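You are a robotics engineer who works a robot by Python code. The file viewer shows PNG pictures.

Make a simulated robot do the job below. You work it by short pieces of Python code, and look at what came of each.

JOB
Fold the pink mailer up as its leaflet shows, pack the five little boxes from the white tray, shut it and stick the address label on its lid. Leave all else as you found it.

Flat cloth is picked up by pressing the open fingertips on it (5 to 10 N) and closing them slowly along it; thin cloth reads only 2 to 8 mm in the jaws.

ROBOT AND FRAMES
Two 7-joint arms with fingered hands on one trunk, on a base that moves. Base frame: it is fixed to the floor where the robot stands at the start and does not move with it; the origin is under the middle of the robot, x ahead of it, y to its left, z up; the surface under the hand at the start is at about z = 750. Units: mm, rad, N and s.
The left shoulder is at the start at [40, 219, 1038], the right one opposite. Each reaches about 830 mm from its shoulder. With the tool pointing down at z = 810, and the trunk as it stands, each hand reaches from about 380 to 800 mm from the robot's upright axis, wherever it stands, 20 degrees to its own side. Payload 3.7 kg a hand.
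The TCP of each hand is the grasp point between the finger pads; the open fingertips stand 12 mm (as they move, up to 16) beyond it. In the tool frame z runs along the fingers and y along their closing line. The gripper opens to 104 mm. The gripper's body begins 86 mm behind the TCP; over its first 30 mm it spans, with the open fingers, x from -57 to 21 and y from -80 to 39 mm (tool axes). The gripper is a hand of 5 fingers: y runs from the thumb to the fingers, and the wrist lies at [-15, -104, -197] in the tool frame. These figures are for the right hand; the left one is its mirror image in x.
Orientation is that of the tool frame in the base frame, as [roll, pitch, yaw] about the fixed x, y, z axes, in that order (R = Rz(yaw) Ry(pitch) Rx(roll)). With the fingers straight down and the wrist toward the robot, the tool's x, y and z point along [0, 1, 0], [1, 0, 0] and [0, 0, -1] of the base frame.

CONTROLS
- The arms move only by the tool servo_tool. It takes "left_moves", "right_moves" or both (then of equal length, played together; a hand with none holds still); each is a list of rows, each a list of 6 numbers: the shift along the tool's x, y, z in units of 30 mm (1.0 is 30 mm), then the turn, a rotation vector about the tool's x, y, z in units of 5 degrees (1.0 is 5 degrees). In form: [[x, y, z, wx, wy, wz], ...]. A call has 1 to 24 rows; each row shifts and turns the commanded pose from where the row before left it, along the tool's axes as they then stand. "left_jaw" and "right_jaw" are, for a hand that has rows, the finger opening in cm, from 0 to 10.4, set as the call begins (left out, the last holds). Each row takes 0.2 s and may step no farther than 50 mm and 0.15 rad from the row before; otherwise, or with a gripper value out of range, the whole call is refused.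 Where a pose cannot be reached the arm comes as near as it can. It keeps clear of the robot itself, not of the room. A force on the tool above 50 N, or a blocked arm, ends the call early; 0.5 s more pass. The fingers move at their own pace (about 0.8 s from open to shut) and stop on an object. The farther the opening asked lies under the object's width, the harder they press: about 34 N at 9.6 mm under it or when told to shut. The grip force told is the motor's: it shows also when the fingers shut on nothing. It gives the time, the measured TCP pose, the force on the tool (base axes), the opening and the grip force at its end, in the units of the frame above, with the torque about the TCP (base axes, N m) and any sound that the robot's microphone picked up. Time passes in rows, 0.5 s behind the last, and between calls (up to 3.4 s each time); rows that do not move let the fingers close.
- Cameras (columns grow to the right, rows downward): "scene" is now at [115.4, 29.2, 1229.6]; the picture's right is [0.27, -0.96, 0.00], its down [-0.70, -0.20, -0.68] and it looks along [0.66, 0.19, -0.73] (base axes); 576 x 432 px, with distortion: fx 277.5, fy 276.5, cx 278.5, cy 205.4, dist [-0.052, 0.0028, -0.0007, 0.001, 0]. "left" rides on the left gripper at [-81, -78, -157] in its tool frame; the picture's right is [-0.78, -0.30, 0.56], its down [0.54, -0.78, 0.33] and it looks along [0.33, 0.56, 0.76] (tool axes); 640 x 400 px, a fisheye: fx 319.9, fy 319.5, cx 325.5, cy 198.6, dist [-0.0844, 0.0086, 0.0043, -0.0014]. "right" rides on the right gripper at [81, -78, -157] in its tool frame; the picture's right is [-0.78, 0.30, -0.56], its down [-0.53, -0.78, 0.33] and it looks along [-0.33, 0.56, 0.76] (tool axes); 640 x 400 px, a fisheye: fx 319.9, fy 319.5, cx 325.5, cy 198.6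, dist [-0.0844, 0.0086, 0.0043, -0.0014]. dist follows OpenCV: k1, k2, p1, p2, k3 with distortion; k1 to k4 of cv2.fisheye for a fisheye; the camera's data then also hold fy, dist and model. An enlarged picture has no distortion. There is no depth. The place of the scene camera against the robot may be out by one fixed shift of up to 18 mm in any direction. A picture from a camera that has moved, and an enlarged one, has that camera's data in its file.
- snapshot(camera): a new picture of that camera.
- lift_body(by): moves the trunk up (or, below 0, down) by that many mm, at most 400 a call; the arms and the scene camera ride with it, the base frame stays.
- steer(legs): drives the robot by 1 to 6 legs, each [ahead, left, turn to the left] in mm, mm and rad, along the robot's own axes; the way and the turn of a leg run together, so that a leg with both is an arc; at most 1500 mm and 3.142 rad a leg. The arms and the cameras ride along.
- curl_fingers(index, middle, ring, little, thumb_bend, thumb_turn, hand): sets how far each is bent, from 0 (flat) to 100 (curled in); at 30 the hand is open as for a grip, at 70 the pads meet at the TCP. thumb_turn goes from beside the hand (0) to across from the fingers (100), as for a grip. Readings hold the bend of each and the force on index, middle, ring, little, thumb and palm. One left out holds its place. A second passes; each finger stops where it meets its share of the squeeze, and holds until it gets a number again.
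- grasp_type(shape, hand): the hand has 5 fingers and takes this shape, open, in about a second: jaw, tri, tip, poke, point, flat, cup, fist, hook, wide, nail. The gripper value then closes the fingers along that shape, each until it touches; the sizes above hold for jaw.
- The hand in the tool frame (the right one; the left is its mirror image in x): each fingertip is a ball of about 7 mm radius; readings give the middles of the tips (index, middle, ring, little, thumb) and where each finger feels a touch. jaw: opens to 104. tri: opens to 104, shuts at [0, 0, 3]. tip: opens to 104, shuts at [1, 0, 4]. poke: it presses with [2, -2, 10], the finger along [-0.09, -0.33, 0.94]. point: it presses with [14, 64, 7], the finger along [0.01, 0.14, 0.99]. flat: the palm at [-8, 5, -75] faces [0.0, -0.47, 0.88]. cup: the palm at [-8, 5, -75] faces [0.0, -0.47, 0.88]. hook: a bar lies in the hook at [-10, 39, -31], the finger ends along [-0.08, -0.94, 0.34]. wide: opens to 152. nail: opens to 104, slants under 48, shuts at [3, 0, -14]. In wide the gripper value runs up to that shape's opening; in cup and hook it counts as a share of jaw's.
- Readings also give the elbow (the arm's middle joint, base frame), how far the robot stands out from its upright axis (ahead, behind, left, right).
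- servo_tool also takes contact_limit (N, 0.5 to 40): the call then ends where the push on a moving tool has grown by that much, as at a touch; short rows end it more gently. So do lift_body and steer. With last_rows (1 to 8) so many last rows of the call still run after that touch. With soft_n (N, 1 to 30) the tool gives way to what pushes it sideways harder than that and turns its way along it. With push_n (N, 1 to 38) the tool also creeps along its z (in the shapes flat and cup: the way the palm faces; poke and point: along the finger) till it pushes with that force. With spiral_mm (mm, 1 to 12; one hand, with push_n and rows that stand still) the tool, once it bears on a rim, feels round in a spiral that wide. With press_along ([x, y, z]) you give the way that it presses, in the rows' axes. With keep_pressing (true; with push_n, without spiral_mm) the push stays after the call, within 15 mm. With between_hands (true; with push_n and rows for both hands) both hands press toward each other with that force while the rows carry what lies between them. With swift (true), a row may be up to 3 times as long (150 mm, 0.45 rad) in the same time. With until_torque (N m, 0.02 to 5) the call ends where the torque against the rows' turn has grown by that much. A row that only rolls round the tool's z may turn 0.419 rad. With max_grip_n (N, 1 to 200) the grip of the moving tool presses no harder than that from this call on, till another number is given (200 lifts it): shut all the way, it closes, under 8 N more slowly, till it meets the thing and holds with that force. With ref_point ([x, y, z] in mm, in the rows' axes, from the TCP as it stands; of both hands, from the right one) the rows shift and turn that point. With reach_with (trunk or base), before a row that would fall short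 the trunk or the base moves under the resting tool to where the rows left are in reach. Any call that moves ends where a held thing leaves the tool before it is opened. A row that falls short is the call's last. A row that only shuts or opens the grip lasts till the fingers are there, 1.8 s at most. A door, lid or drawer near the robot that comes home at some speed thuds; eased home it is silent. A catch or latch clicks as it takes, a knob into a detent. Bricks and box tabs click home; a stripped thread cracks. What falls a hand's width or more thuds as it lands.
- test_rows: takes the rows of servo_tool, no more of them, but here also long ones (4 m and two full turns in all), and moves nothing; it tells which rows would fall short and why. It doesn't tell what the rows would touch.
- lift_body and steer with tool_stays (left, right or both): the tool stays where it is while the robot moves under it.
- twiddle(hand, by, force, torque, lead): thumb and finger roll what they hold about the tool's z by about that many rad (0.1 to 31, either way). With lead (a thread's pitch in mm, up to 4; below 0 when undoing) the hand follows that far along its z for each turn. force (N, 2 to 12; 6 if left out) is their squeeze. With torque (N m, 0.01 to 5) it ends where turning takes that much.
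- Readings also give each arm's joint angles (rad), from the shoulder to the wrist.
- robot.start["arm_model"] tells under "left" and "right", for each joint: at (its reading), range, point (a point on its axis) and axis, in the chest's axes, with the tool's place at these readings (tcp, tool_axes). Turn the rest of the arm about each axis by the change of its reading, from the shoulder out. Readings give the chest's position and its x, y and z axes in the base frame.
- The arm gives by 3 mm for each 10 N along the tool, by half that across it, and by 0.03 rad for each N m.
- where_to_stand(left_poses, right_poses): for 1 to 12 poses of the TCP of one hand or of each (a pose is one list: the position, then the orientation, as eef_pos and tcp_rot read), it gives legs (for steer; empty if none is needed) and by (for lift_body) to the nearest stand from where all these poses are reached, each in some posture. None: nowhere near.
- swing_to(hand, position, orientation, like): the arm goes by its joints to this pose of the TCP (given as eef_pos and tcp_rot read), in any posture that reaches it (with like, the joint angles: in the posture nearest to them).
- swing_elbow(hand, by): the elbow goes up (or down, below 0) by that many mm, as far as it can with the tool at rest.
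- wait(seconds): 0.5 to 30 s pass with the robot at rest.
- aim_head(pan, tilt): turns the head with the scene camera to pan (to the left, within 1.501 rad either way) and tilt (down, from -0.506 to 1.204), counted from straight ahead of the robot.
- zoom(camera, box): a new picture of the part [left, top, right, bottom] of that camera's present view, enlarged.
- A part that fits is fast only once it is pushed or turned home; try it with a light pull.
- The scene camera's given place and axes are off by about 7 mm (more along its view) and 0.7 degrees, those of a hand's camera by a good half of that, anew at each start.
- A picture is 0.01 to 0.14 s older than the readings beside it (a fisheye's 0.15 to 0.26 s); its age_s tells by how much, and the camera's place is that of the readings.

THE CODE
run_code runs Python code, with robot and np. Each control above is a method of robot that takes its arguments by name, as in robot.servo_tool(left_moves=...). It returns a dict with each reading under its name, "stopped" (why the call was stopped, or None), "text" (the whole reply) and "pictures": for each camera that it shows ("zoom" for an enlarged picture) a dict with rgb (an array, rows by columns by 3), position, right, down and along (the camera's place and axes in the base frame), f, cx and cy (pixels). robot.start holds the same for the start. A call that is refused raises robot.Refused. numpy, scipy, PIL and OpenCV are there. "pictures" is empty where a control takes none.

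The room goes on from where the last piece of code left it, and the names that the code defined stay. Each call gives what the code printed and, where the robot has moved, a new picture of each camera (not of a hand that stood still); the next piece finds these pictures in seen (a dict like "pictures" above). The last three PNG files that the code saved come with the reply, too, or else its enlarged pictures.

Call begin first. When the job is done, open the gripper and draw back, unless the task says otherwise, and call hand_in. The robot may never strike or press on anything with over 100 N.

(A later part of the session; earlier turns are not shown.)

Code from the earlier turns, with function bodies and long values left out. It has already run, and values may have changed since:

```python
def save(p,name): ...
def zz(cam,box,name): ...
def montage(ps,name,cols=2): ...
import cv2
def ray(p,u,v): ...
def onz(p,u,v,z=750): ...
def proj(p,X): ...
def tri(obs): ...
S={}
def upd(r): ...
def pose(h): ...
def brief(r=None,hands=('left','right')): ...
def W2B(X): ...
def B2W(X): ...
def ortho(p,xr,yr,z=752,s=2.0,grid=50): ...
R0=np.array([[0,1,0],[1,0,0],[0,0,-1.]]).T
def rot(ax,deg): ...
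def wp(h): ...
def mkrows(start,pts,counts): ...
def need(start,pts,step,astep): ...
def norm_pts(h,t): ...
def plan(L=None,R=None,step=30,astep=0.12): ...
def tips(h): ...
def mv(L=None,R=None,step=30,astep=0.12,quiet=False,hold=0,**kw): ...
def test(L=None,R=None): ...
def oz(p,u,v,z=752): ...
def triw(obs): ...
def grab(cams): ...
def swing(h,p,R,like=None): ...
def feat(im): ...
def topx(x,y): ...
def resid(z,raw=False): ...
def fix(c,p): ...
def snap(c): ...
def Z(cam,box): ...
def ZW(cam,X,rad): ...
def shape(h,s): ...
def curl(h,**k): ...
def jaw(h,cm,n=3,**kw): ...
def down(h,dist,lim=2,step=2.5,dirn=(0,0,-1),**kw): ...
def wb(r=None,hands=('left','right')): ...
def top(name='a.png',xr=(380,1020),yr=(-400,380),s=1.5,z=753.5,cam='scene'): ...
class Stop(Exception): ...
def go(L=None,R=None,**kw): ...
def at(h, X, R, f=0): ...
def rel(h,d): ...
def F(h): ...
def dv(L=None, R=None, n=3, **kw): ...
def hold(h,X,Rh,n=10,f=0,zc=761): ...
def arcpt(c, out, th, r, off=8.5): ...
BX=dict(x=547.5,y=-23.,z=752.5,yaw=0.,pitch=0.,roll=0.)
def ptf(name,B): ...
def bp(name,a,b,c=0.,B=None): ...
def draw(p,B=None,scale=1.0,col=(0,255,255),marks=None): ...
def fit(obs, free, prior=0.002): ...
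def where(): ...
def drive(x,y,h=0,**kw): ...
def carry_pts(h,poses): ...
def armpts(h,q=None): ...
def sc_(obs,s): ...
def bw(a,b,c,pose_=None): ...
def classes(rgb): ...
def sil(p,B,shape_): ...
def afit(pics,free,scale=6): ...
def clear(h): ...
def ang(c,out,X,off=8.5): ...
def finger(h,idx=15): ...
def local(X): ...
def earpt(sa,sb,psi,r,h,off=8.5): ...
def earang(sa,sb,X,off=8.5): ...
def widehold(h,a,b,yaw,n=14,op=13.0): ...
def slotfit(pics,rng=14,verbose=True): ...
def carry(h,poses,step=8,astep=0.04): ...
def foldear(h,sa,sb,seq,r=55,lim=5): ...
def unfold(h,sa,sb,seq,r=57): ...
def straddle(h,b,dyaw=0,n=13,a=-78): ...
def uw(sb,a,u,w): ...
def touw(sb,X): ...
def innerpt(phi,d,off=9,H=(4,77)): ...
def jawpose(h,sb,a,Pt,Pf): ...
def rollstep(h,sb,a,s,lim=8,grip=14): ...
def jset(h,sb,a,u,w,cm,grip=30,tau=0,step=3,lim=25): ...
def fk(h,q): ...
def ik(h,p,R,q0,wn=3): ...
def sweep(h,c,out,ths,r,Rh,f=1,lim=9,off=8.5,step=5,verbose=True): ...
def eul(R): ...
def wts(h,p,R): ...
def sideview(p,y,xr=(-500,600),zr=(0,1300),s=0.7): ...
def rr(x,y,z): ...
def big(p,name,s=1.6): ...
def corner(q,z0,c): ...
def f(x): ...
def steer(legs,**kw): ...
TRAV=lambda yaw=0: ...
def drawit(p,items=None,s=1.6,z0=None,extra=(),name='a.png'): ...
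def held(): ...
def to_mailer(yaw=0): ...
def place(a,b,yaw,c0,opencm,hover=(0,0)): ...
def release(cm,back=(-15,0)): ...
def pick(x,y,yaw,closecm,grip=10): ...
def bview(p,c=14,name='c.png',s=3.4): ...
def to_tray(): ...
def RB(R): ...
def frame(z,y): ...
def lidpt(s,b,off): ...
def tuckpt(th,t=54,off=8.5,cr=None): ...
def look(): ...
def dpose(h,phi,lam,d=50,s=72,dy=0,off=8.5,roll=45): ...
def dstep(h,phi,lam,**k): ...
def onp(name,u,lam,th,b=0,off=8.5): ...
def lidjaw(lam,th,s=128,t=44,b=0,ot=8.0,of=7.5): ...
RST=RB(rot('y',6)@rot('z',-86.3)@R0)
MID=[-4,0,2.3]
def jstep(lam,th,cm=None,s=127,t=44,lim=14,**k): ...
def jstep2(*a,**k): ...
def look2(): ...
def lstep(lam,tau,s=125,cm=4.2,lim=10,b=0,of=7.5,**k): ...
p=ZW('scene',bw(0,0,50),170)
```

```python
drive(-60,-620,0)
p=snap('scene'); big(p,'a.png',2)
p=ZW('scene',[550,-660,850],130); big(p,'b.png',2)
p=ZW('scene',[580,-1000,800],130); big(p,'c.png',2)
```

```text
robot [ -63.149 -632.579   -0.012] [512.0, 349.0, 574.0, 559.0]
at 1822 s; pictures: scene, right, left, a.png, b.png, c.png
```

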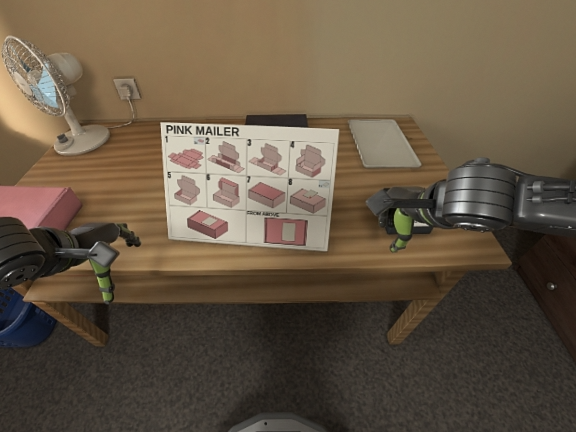

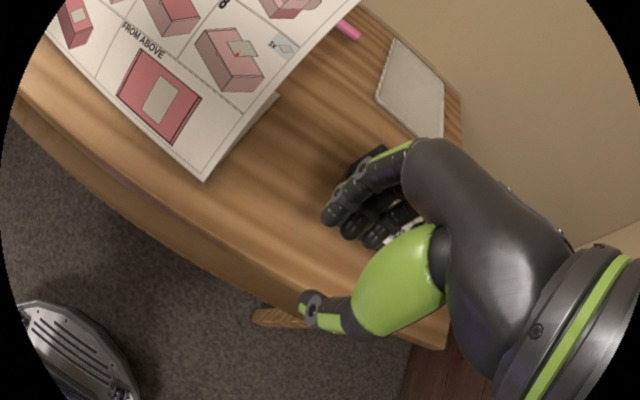

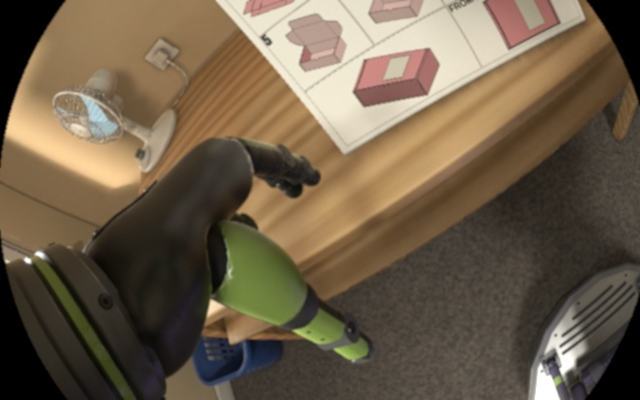

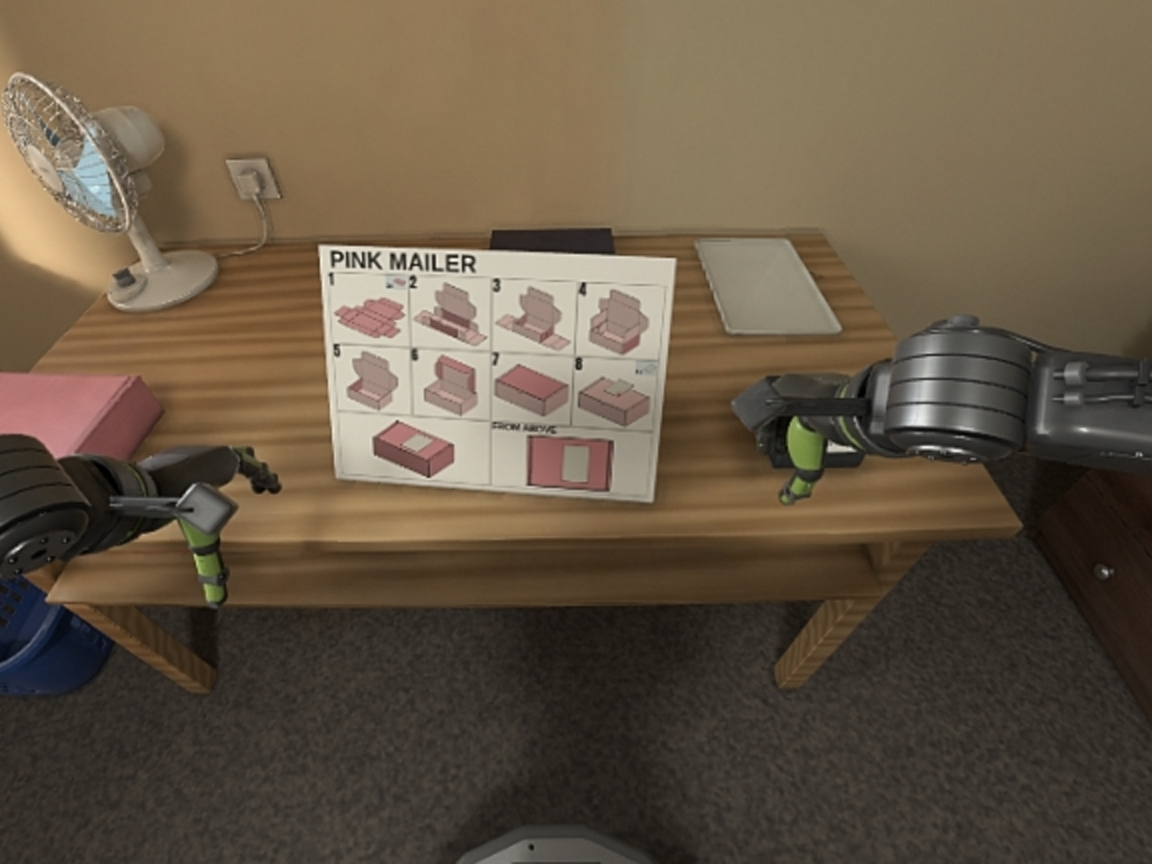

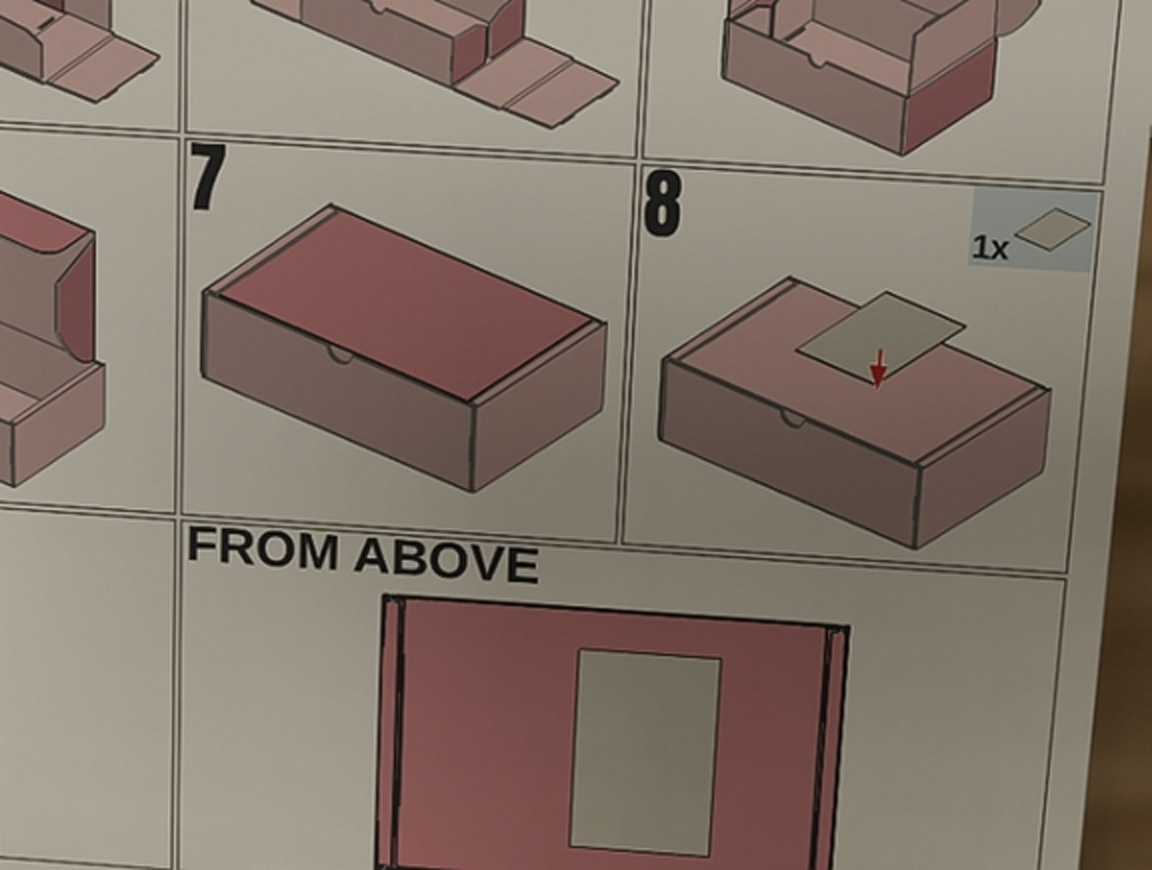

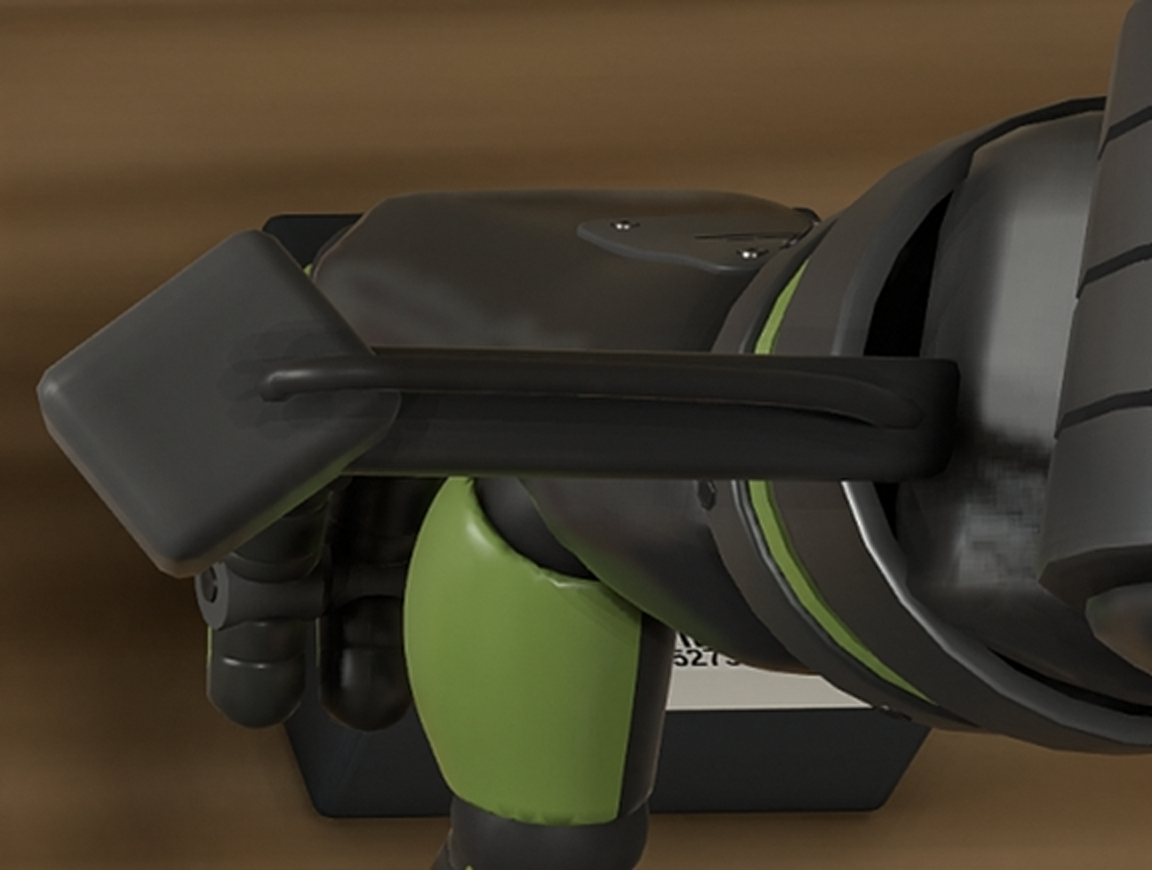

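```python
p=Z('scene',[255,208,319,256]); big(p,'a.png',2); print(p['rgb'].shape)
drive(-60,-880,0)
go(R=(rr(420,-330,930),R0),step=25)
p=ZW('scene',[580,-1000,800],110); big(p,'b.png',2); PD1=p
p=ZW('right',[580,-1000,800],110); big(p,'c.png',1.3); PD2=p
print(S['stands out'])
```

```text
(435, 576, 3)
robot [ -60.317 -882.572   -0.017] [512.0, 349.0, 576.0, 558.0]
[481.0, 349.0, 576.0, 601.0]
at 1830 s; pictures: scene, right, left, a.png, b.png, c.png
```

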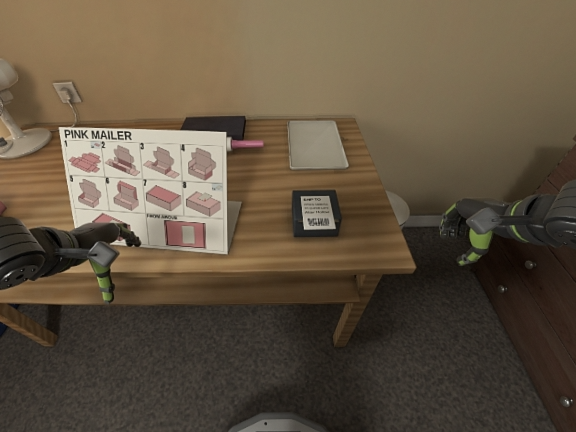

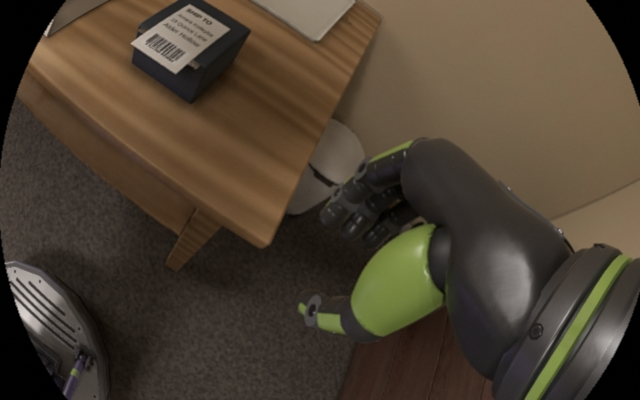

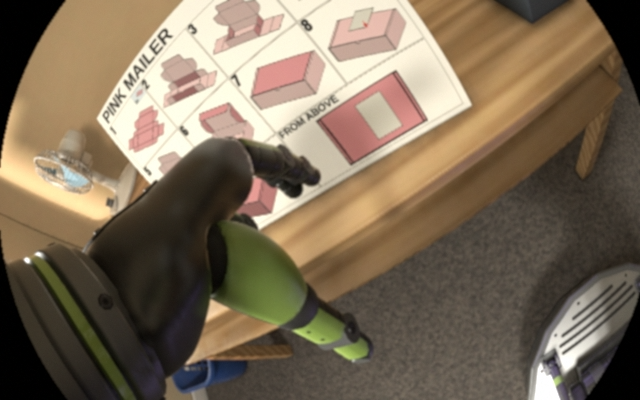

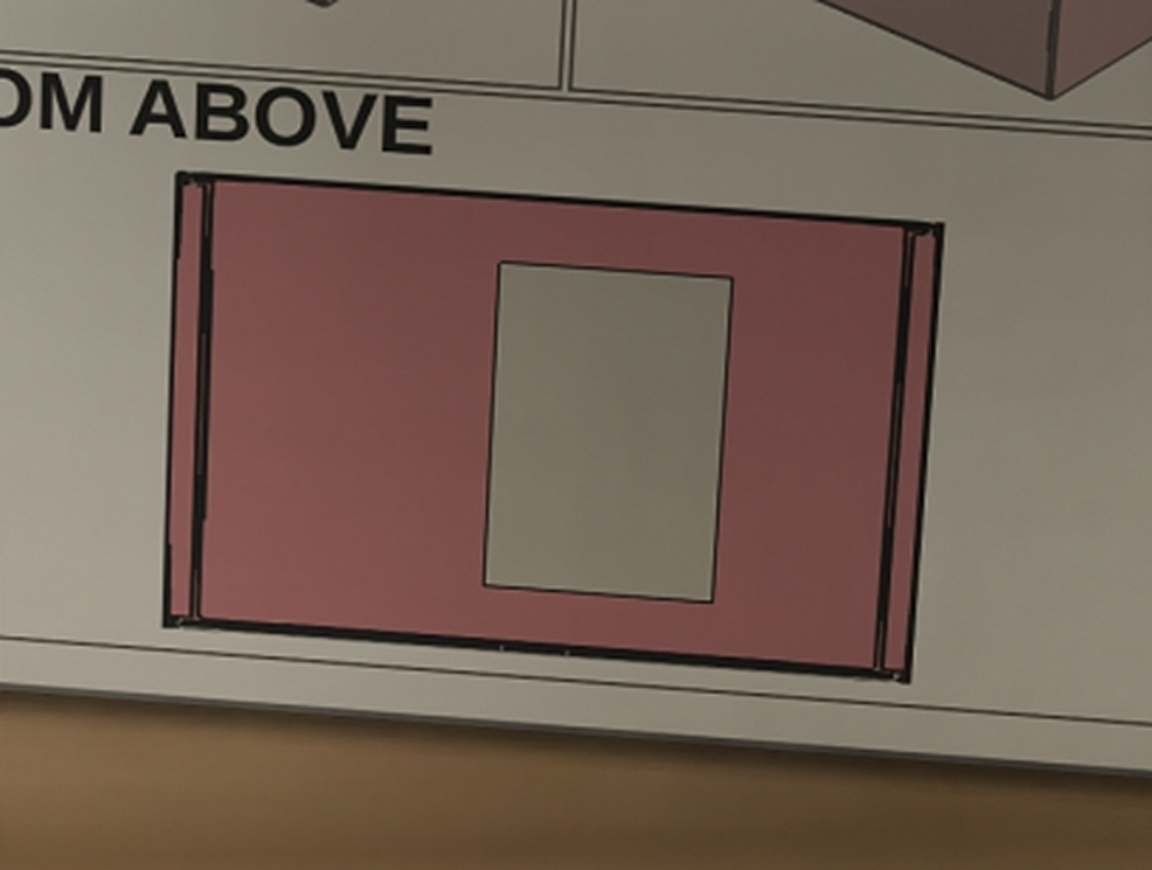

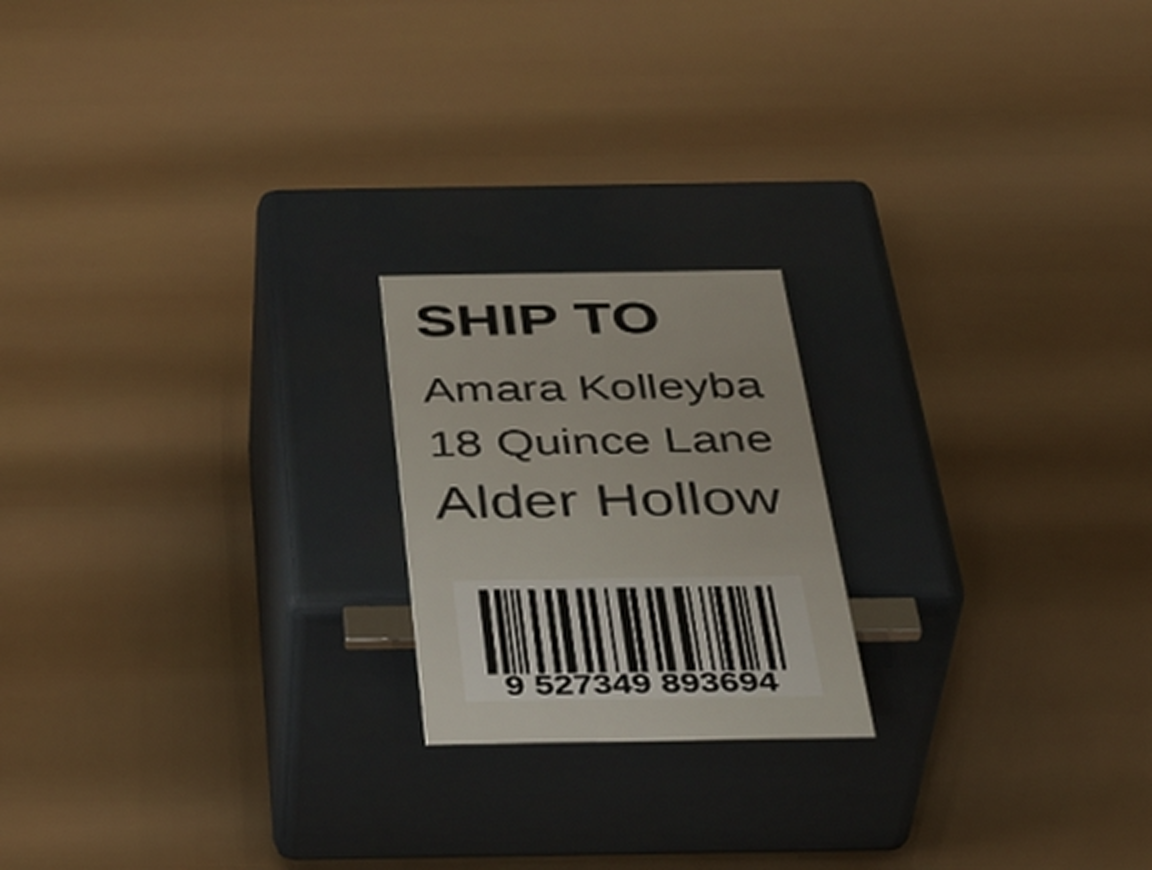

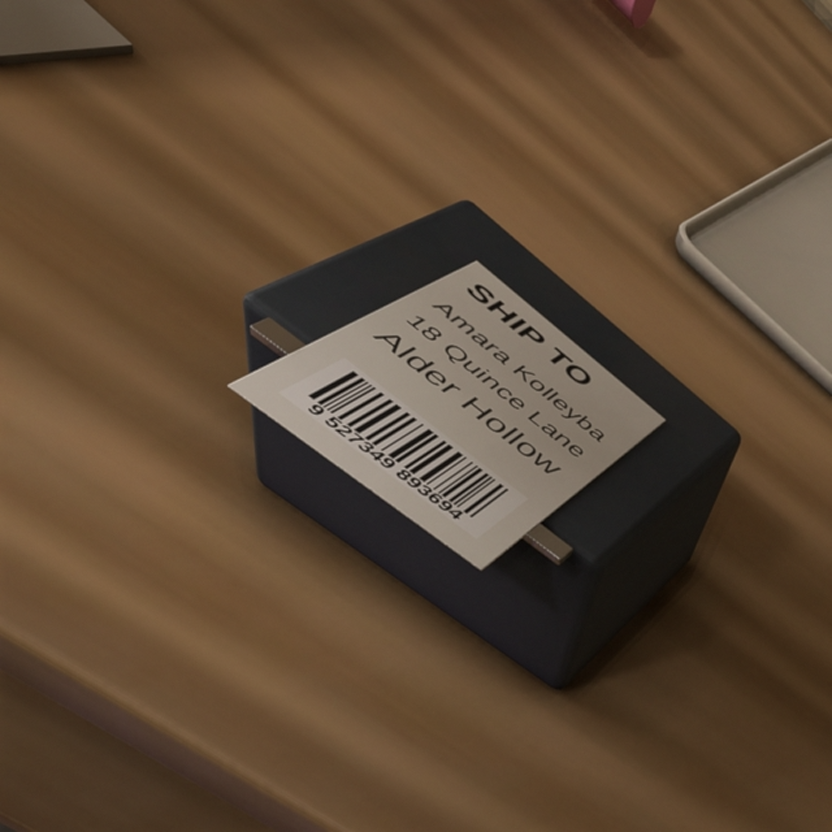

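```python
H=cv2.getPerspectiveTransform(np.float32([[177,171],[944,223],[910,683],[163,627]]),np.float32([[82.5,125],[82.5,-125],[-82.5,-125],[-82.5,125]]))
print(cv2.perspectiveTransform(np.float32([[[499,261],[733,277],[713,603],[483,585],[214,182],[904,229],[874,666],[200,617]]]),H)[0].round(1))
def px(u,s): return (np.array(u,float)+0.5)/s-0.5
pairs={'FL':((426,745),(227,386)),'FR':((875,737),(482,570)),'BR':((782,269),(665,421)),'BL':((378,276),(477,261)),'pL':((345,642),(250,327)),'pR':((921,632),(561,559)),'tR':((962,598),(592,566)),'tL':((296,607),(247,299)),'bR':((905,846),(560,689)),'bL':((280,858),(260,484))}
LB={}
for k,(a,b) in pairs.items():
    X,e=triw([(PD1,*px(a,2)),(PD2,*px(b,1.3))]); LB[k]=X; print(k,np.round(X,1),np.round(e,1))
print(np.linalg.norm(LB['FL']-LB['FR']),np.linalg.norm(LB['BL']-LB['BR']),np.linalg.norm(LB['FL']-LB['BL']),np.linalg.norm(LB['FR']-LB['BR']))
```

```text
[[  58.5   18.2]
 [  58.6  -58.2]
 [ -58.6  -58.3]
 [ -58.3   18.3]
 [  79.5  112.7]
 [  79.5 -112.3]
 [ -77.3 -112.7]
 [ -77.8  112.6]]
FL [ 489.4 -961.6  823.7] [1. 1.]
FR [  488.7 -1037.8   824. ] [1.3 1.3]
BR [  602.4 -1039.6   824.2] [0.5 0.5]
BL [ 604.8 -963.   822.9] [0.7 0.7]
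pL [ 514.4 -949.8  822. ] [1.1 1.1]
pR [  512.6 -1050.1   823.4] [1.5 1.5]
tR [  518.3 -1058.1   824.6] [0.8 0.8]
tL [ 524.  -942.   820.6] [1.1 1.1]
bR [  522.8 -1059.6   749.3] [1.2 1.2]
bL [ 525.2 -941.4  746. ] [0.2 0.2]
76.24303990285401 76.61610702297638 115.48289797040633 113.6903827071311
at 1830 s; pictures: none, as the robot has not moved
```

```python
am=robot.start['arm_model']['right']
print(am.keys() if isinstance(am,dict) else type(am))
print(am)
print(S['right_joint angles'], B2W(S['chest position']), S['trunk travel left (down, up)'])
RL=frame([1,0,0],[0,0,1]); RU=frame([1,0,0],[0,0,-1])
test(R=[(np.array([380,-1050,900.]),rot('y',45)@RL),(np.array([430,-1000,826.]),RL),(np.array([497,-1000,826.]),RL)])
```

```text
dict_keys(['at', 'range', 'point', 'axis', 'slides', 'tcp', 'tool_axes'])
{'at': [1.79123, 0.18169, -1.19642, 1.49261, -2.02266, 1.80345, -1.96367], 'range': [[-1.15192, 2.96706], [-0.40143, 2.56563], [-2.56563, 2.56563], [0.03491, 2.51327], [-2.86234, 2.86234], [-2.00713, 2.00713], [-3.00197, 3.00197]], 'point': [[38.8, -152.6, 0.3], [38.8, -221.1, 0.2], [130.1, -238.3, 20.7], [344.8, -260.3, 76.6], [378.7, -181.2, 118.8], [410.2, -2.5, 200.6], [443.4, -2.3, 156.7]], 'axis': [[0.0, -1.0, -0.0019], [0.2197, 0.0018, -0.9756], [0.9595, -0.1812, 0.2158], [-0.269, -0.3614, 0.8928], [0.1584, 0.8977, 0.4111], [-0.7372, 0.3845, -0.5556], [0.6026, 0.0023, -0.798]], 'slides': [False, False, False, False, False, False, False], 'tcp': [514.9, 13.1, 3.5], 'tool_axes': [[0.0, 1.0, 0.0029], [1.0, 0.0, 0.001], [0.001, 0.0029, -1.0]]}
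[1.759, 1.484, -1.869, 2.236, 1.023, -1.021, 0.897] [ -57.259 -883.091 1154.2  ] [-392.0, 79.0]
every row is in reach
right fingertips at the last pose, as now bent (base frame): [[537.0, -231.0, 854.0], [539.0, -248.0, 854.0], [537.0, -264.0, 854.0], [527.0, -282.0, 856.0], [536.0, -238.0, 797.0]]
at 1833 s; pictures: scene
```

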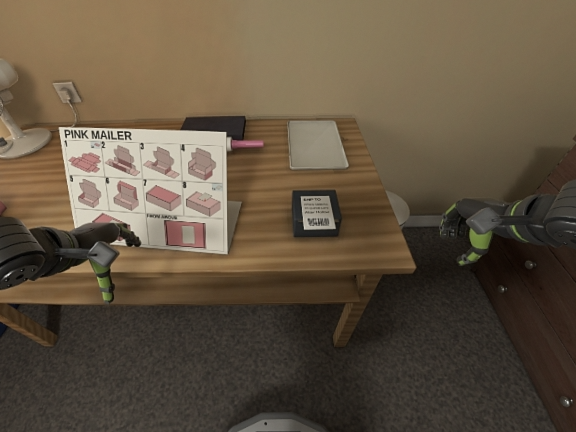

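```python
shape('right','tri'); jaw('right',3.2,n=4)
print(S['right_fingertips'])
RL=frame([1,0,0],[0,0,1]); RP=lambda ph,yaw=-0.8: rot('z',yaw)@rot('y',ph)@RL
go(R=(np.array([370,-1060,920.]),RP(45)),step=20,astep=0.1)
go(R=(np.array([420,-998,850.]),RP(12)),step=15,astep=0.08,contact_limit=6)
go(R=(np.array([440,-998,826.]),RP(6)),step=10,astep=0.08,contact_limit=4)
wb(); print(np.round(tips('right'),1)); print(S['right_joint angles'],B2W(S['right_elbow']))
PD3=ZW('scene',[510,-1000,825],110); big(PD3,'a.png',2)
PD4=ZW('right',[490,-1000,825],70); big(PD4,'b.png',1.3)
PD5=ZW('left',[490,-1000,825],110); big(PD5,'c.png',1.3)
```

```text
[[8.1, 23.4, 4.3], [-8.9, 23.3, 4.2], [-25.0, -6.6, -55.0], [-37.5, -7.8, -62.7], [-0.6, -23.6, 2.9]]
L [ 345.1 -605.9  898.6] z [ 0. -0. -1.] y [ 1.   -0.03  0.  ] F [-0.5 -0.1  0.6] w 96.8 ff [0.0, 0.0, 0.0, 0.0, 0.0, 0.0]
R [ 440.1 -997.3  826.8] z [ 1.   -0.01 -0.1 ] y [ 0.1 -0.   1. ] F [ 0.   0.1 -0.8] w 31.0 ff [0.1, 0.0, 0.0, 0.1, 0.1, 0.0]
[[  446.7  -989.2   849.7]
 [  446.4 -1006.2   849.6]
 [  384.3 -1021.5   825.6]
 [  376.4 -1033.9   825.2]
 [  440.6  -997.9   803. ]]
[0.749, 0.445, -1.89, 1.4, -1.351, -1.763, 2.238] [  172.51  -1225.707   932.5  ]
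at 1849 s; pictures: scene, right, a.png, b.png, c.png
```

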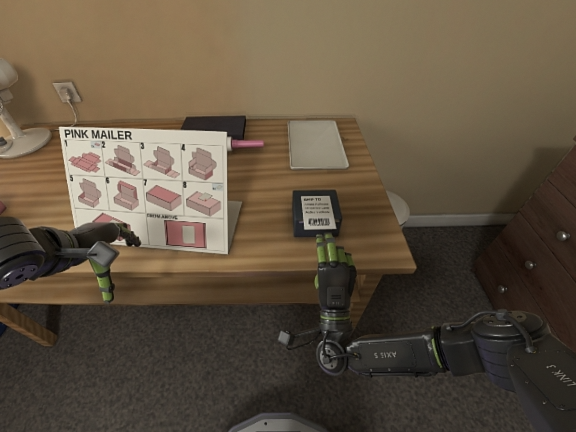

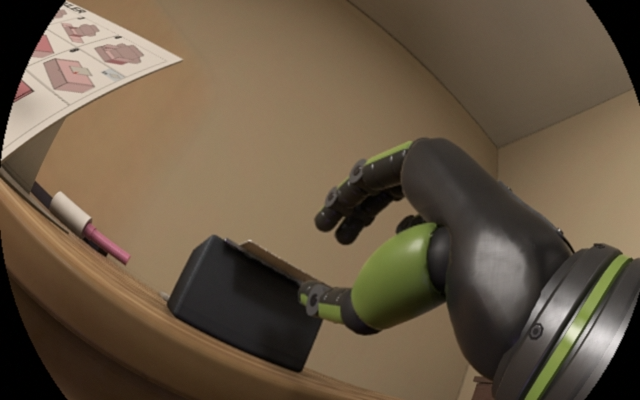

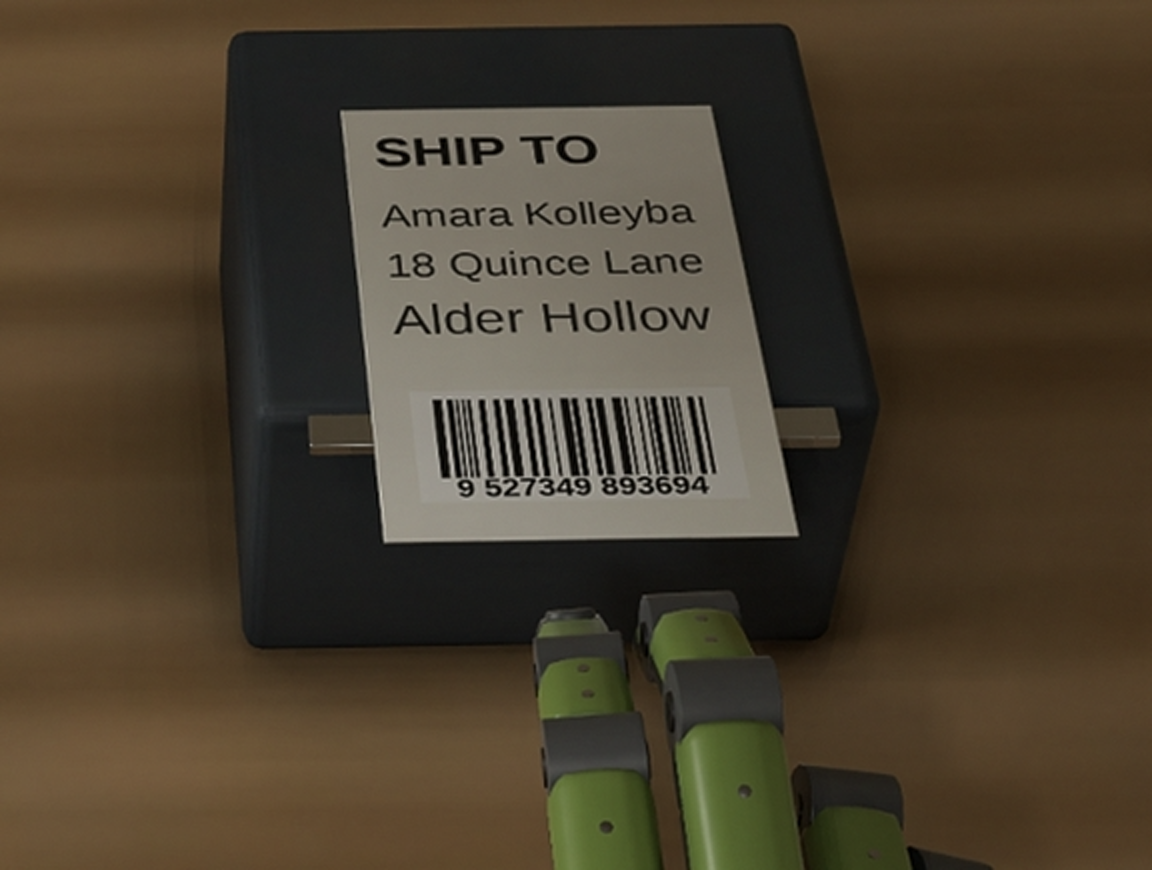

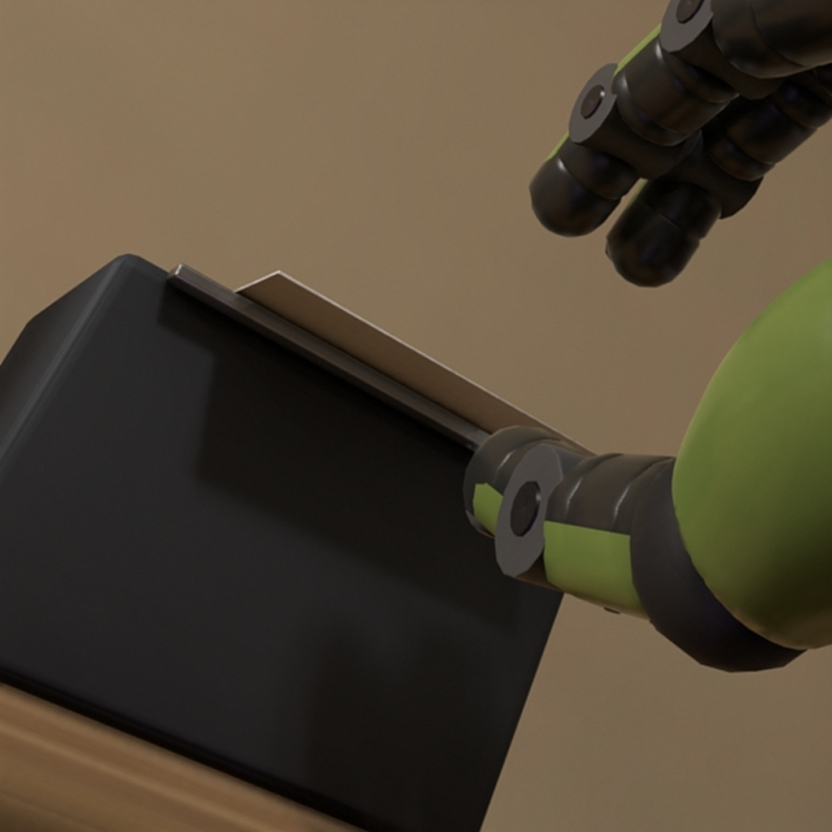

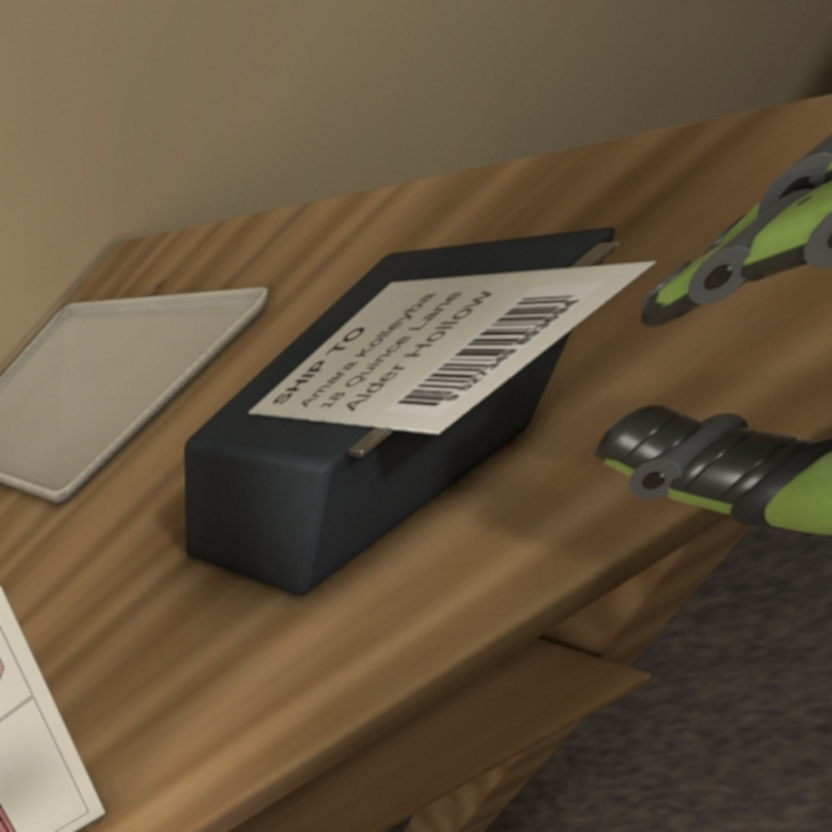

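```python
for k,obs in {'FL':[(PD3,*px((384,543),2)),(PD4,*px((279,271),1.3)),(PD5,*px((438,435),1.3))],'FR':[(PD3,*px((798,535),2)),(PD5,*px((656,262),1.3))],'pL':[(PD3,*px((310,448),2)),(PD4,*px((181,265),1.3)),(PD5,*px((354,451),1.3))],'BL':[(PD3,*px((340,111),2)),(PD5,*px((248,413),1.3))],'BR':[(PD3,*px((710,106),2)),(PD5,*px((392,282),1.3))]}.items():
    X,e=triw(obs); LB[k]=X; print(k,np.round(X,1),np.round(e,1))
T=tips('right')
for p,s in((PD3,2),(PD4,1.3),(PD5,1.3)): print(np.round((proj(p,W2B(T[[0,1,4]]))+.5)*s))
print(triw([(PD3,*px((384,543),2)),(PD4,*px((279,271),1.3))]))
```

```text
FL [ 486.8 -960.7  824.3] [0.8 1.1 1.7]
FR [  488.3 -1038.4   821.7] [0.5 0.5]
pL [ 513.5 -949.2  823.4] [1.5 1.5 2.2]
BL [ 604.3 -963.3  821.4] [0.6 0.6]
BR [  603.1 -1039.9   821.5] [0.6 0.6]
[[577. 629.]
 [677. 628.]
 [605. 816.]]
[[572. 194.]
 [649. 245.]
 [529. 483.]]
[[686. 276.]
 [754. 224.]
 [641. 420.]]
(array([ 486.631, -961.215,  825.226]), [0.1, 0.1])
at 1849 s; pictures: none, as the robot has not moved
```

```python
go(R=(np.array([470,-999,825.]),RP(3)),step=8,astep=0.04,contact_limit=3)
go(R=(np.array([496.5,-999,824.8]),RP(3)),step=4,astep=0.04,contact_limit=2,hold=2)
jaw('right',1.2,n=4,max_grip_n=8)
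wb(None,('right',)); print(np.round(tips('right'),1))
def lk(X=[500,-1000,825],r=70):
    global P1,P2,P3
    P1=ZW('scene',X,r*1.4); big(P1,'a.png',1.6); P2=ZW('right',X,r); big(P2,'b.png',1.2); P3=ZW('left',X,r*1.2); big(P3,'c.png',1.2)
lk()
```

```text
R [ 495.5 -997.2  822.7] z [ 1.   -0.02 -0.05] y [0.05 0.   1.  ] F [-0.8  0.4 -0.2] w 13.6 ff [0.0, 0.0, 0.0, 0.0, 0.1, 0.0]
[[  500.5  -989.    835.1]
 [  499.1 -1006.6   835.8]
 [  439.7 -1020.9   818.9]
 [  432.5 -1030.8   818.2]
 [  497.4  -997.3   808.2]]
at 1858 s; pictures: scene, right, a.png, b.png, c.png
```

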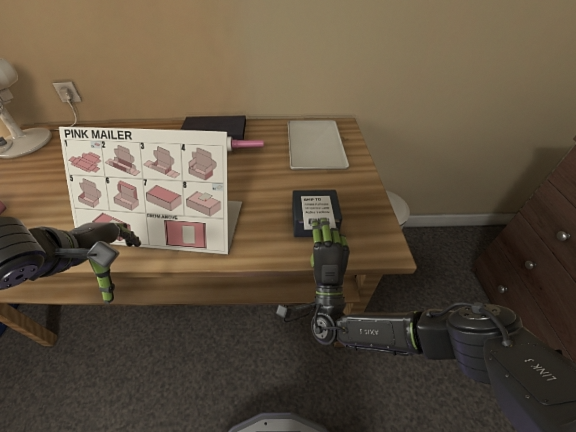

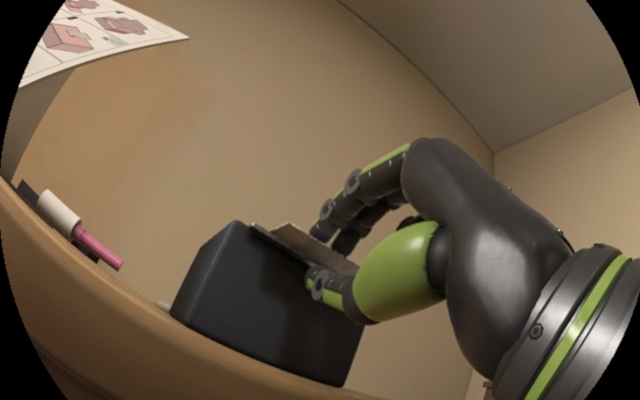

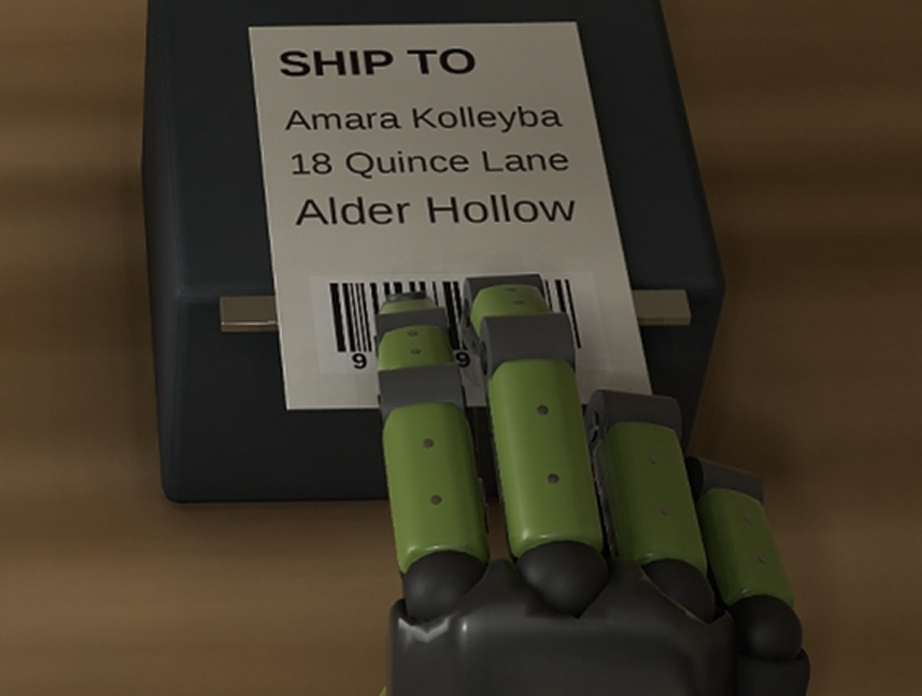

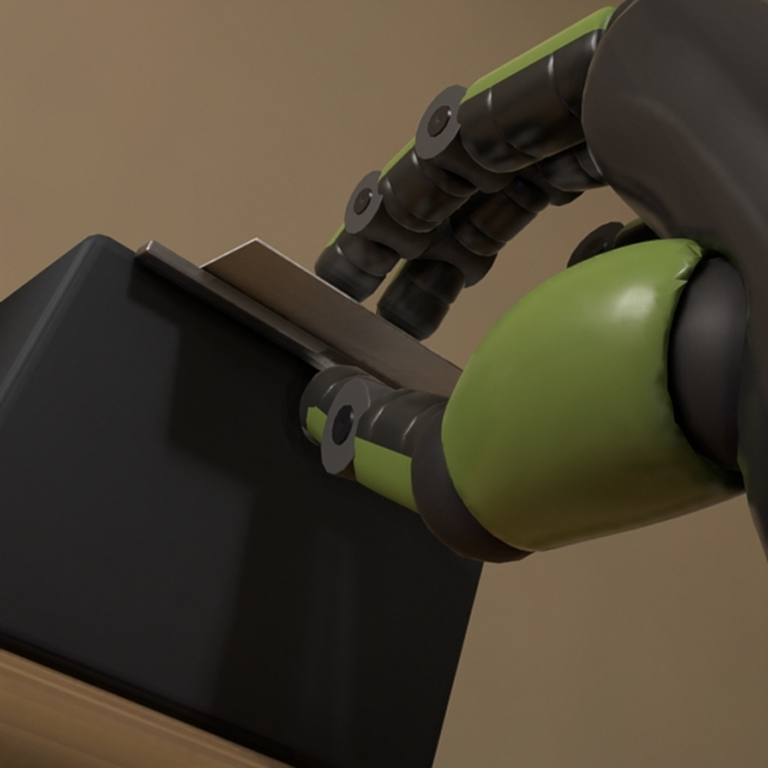

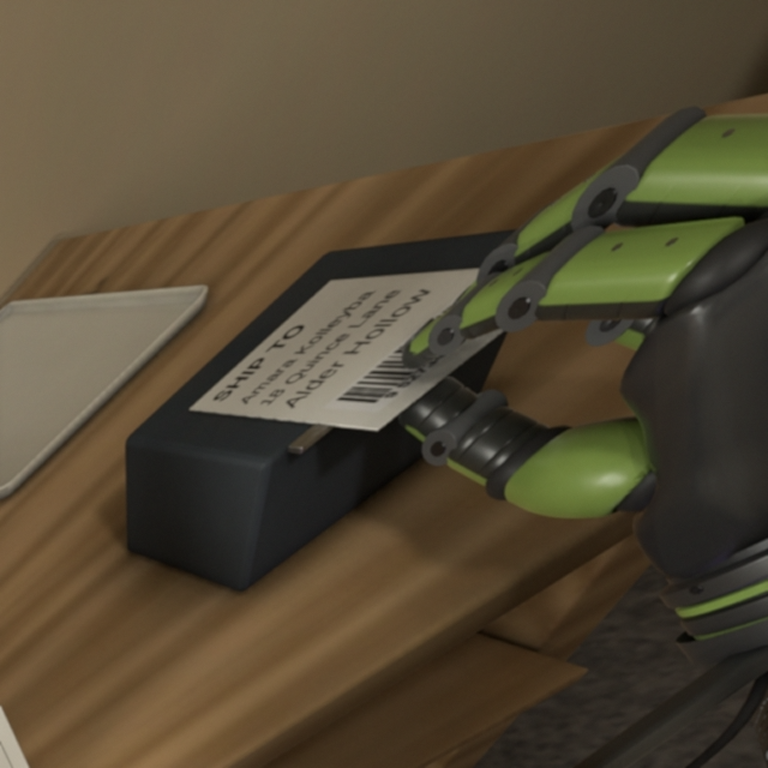

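```python
dv(R=[1.5,-1.5,2.2],n=3,contact_limit=3)
r=jaw('right',0,n=8,max_grip_n=10); wb(r,('right',)); print(np.round(tips('right'),1)); print(S.get('right_touch'))
lk()
```

```text
R [ 498.2 -998.7  825.8] z [ 1.   -0.02 -0.05] y [0.05 0.   1.  ] F [-0.1  0.   0.2] w 13.6 ff [0.1, 0.0, 0.0, 0.0, 0.0, 0.0]
R [ 498.4 -999.   825.8] z [ 1.   -0.02 -0.05] y [0.05 0.   1.  ] F [ 0.4  0.1 -0.4] w 0.0 ff [5.0, 4.1, 0.1, 0.0, 8.7, 0.1]
[[  503.1  -990.6   829.4]
 [  501.4 -1007.1   831.3]
 [  433.2 -1021.6   822.1]
 [  428.9 -1033.8   822.4]
 [  499.3  -999.4   819.9]]
[[9.8, 0.1, 4.2], [-8.3, -0.2, 3.7], None, None, [0.3, -0.7, 1.9]]
at 1865 s; pictures: scene, right, a.png, b.png, c.png
```

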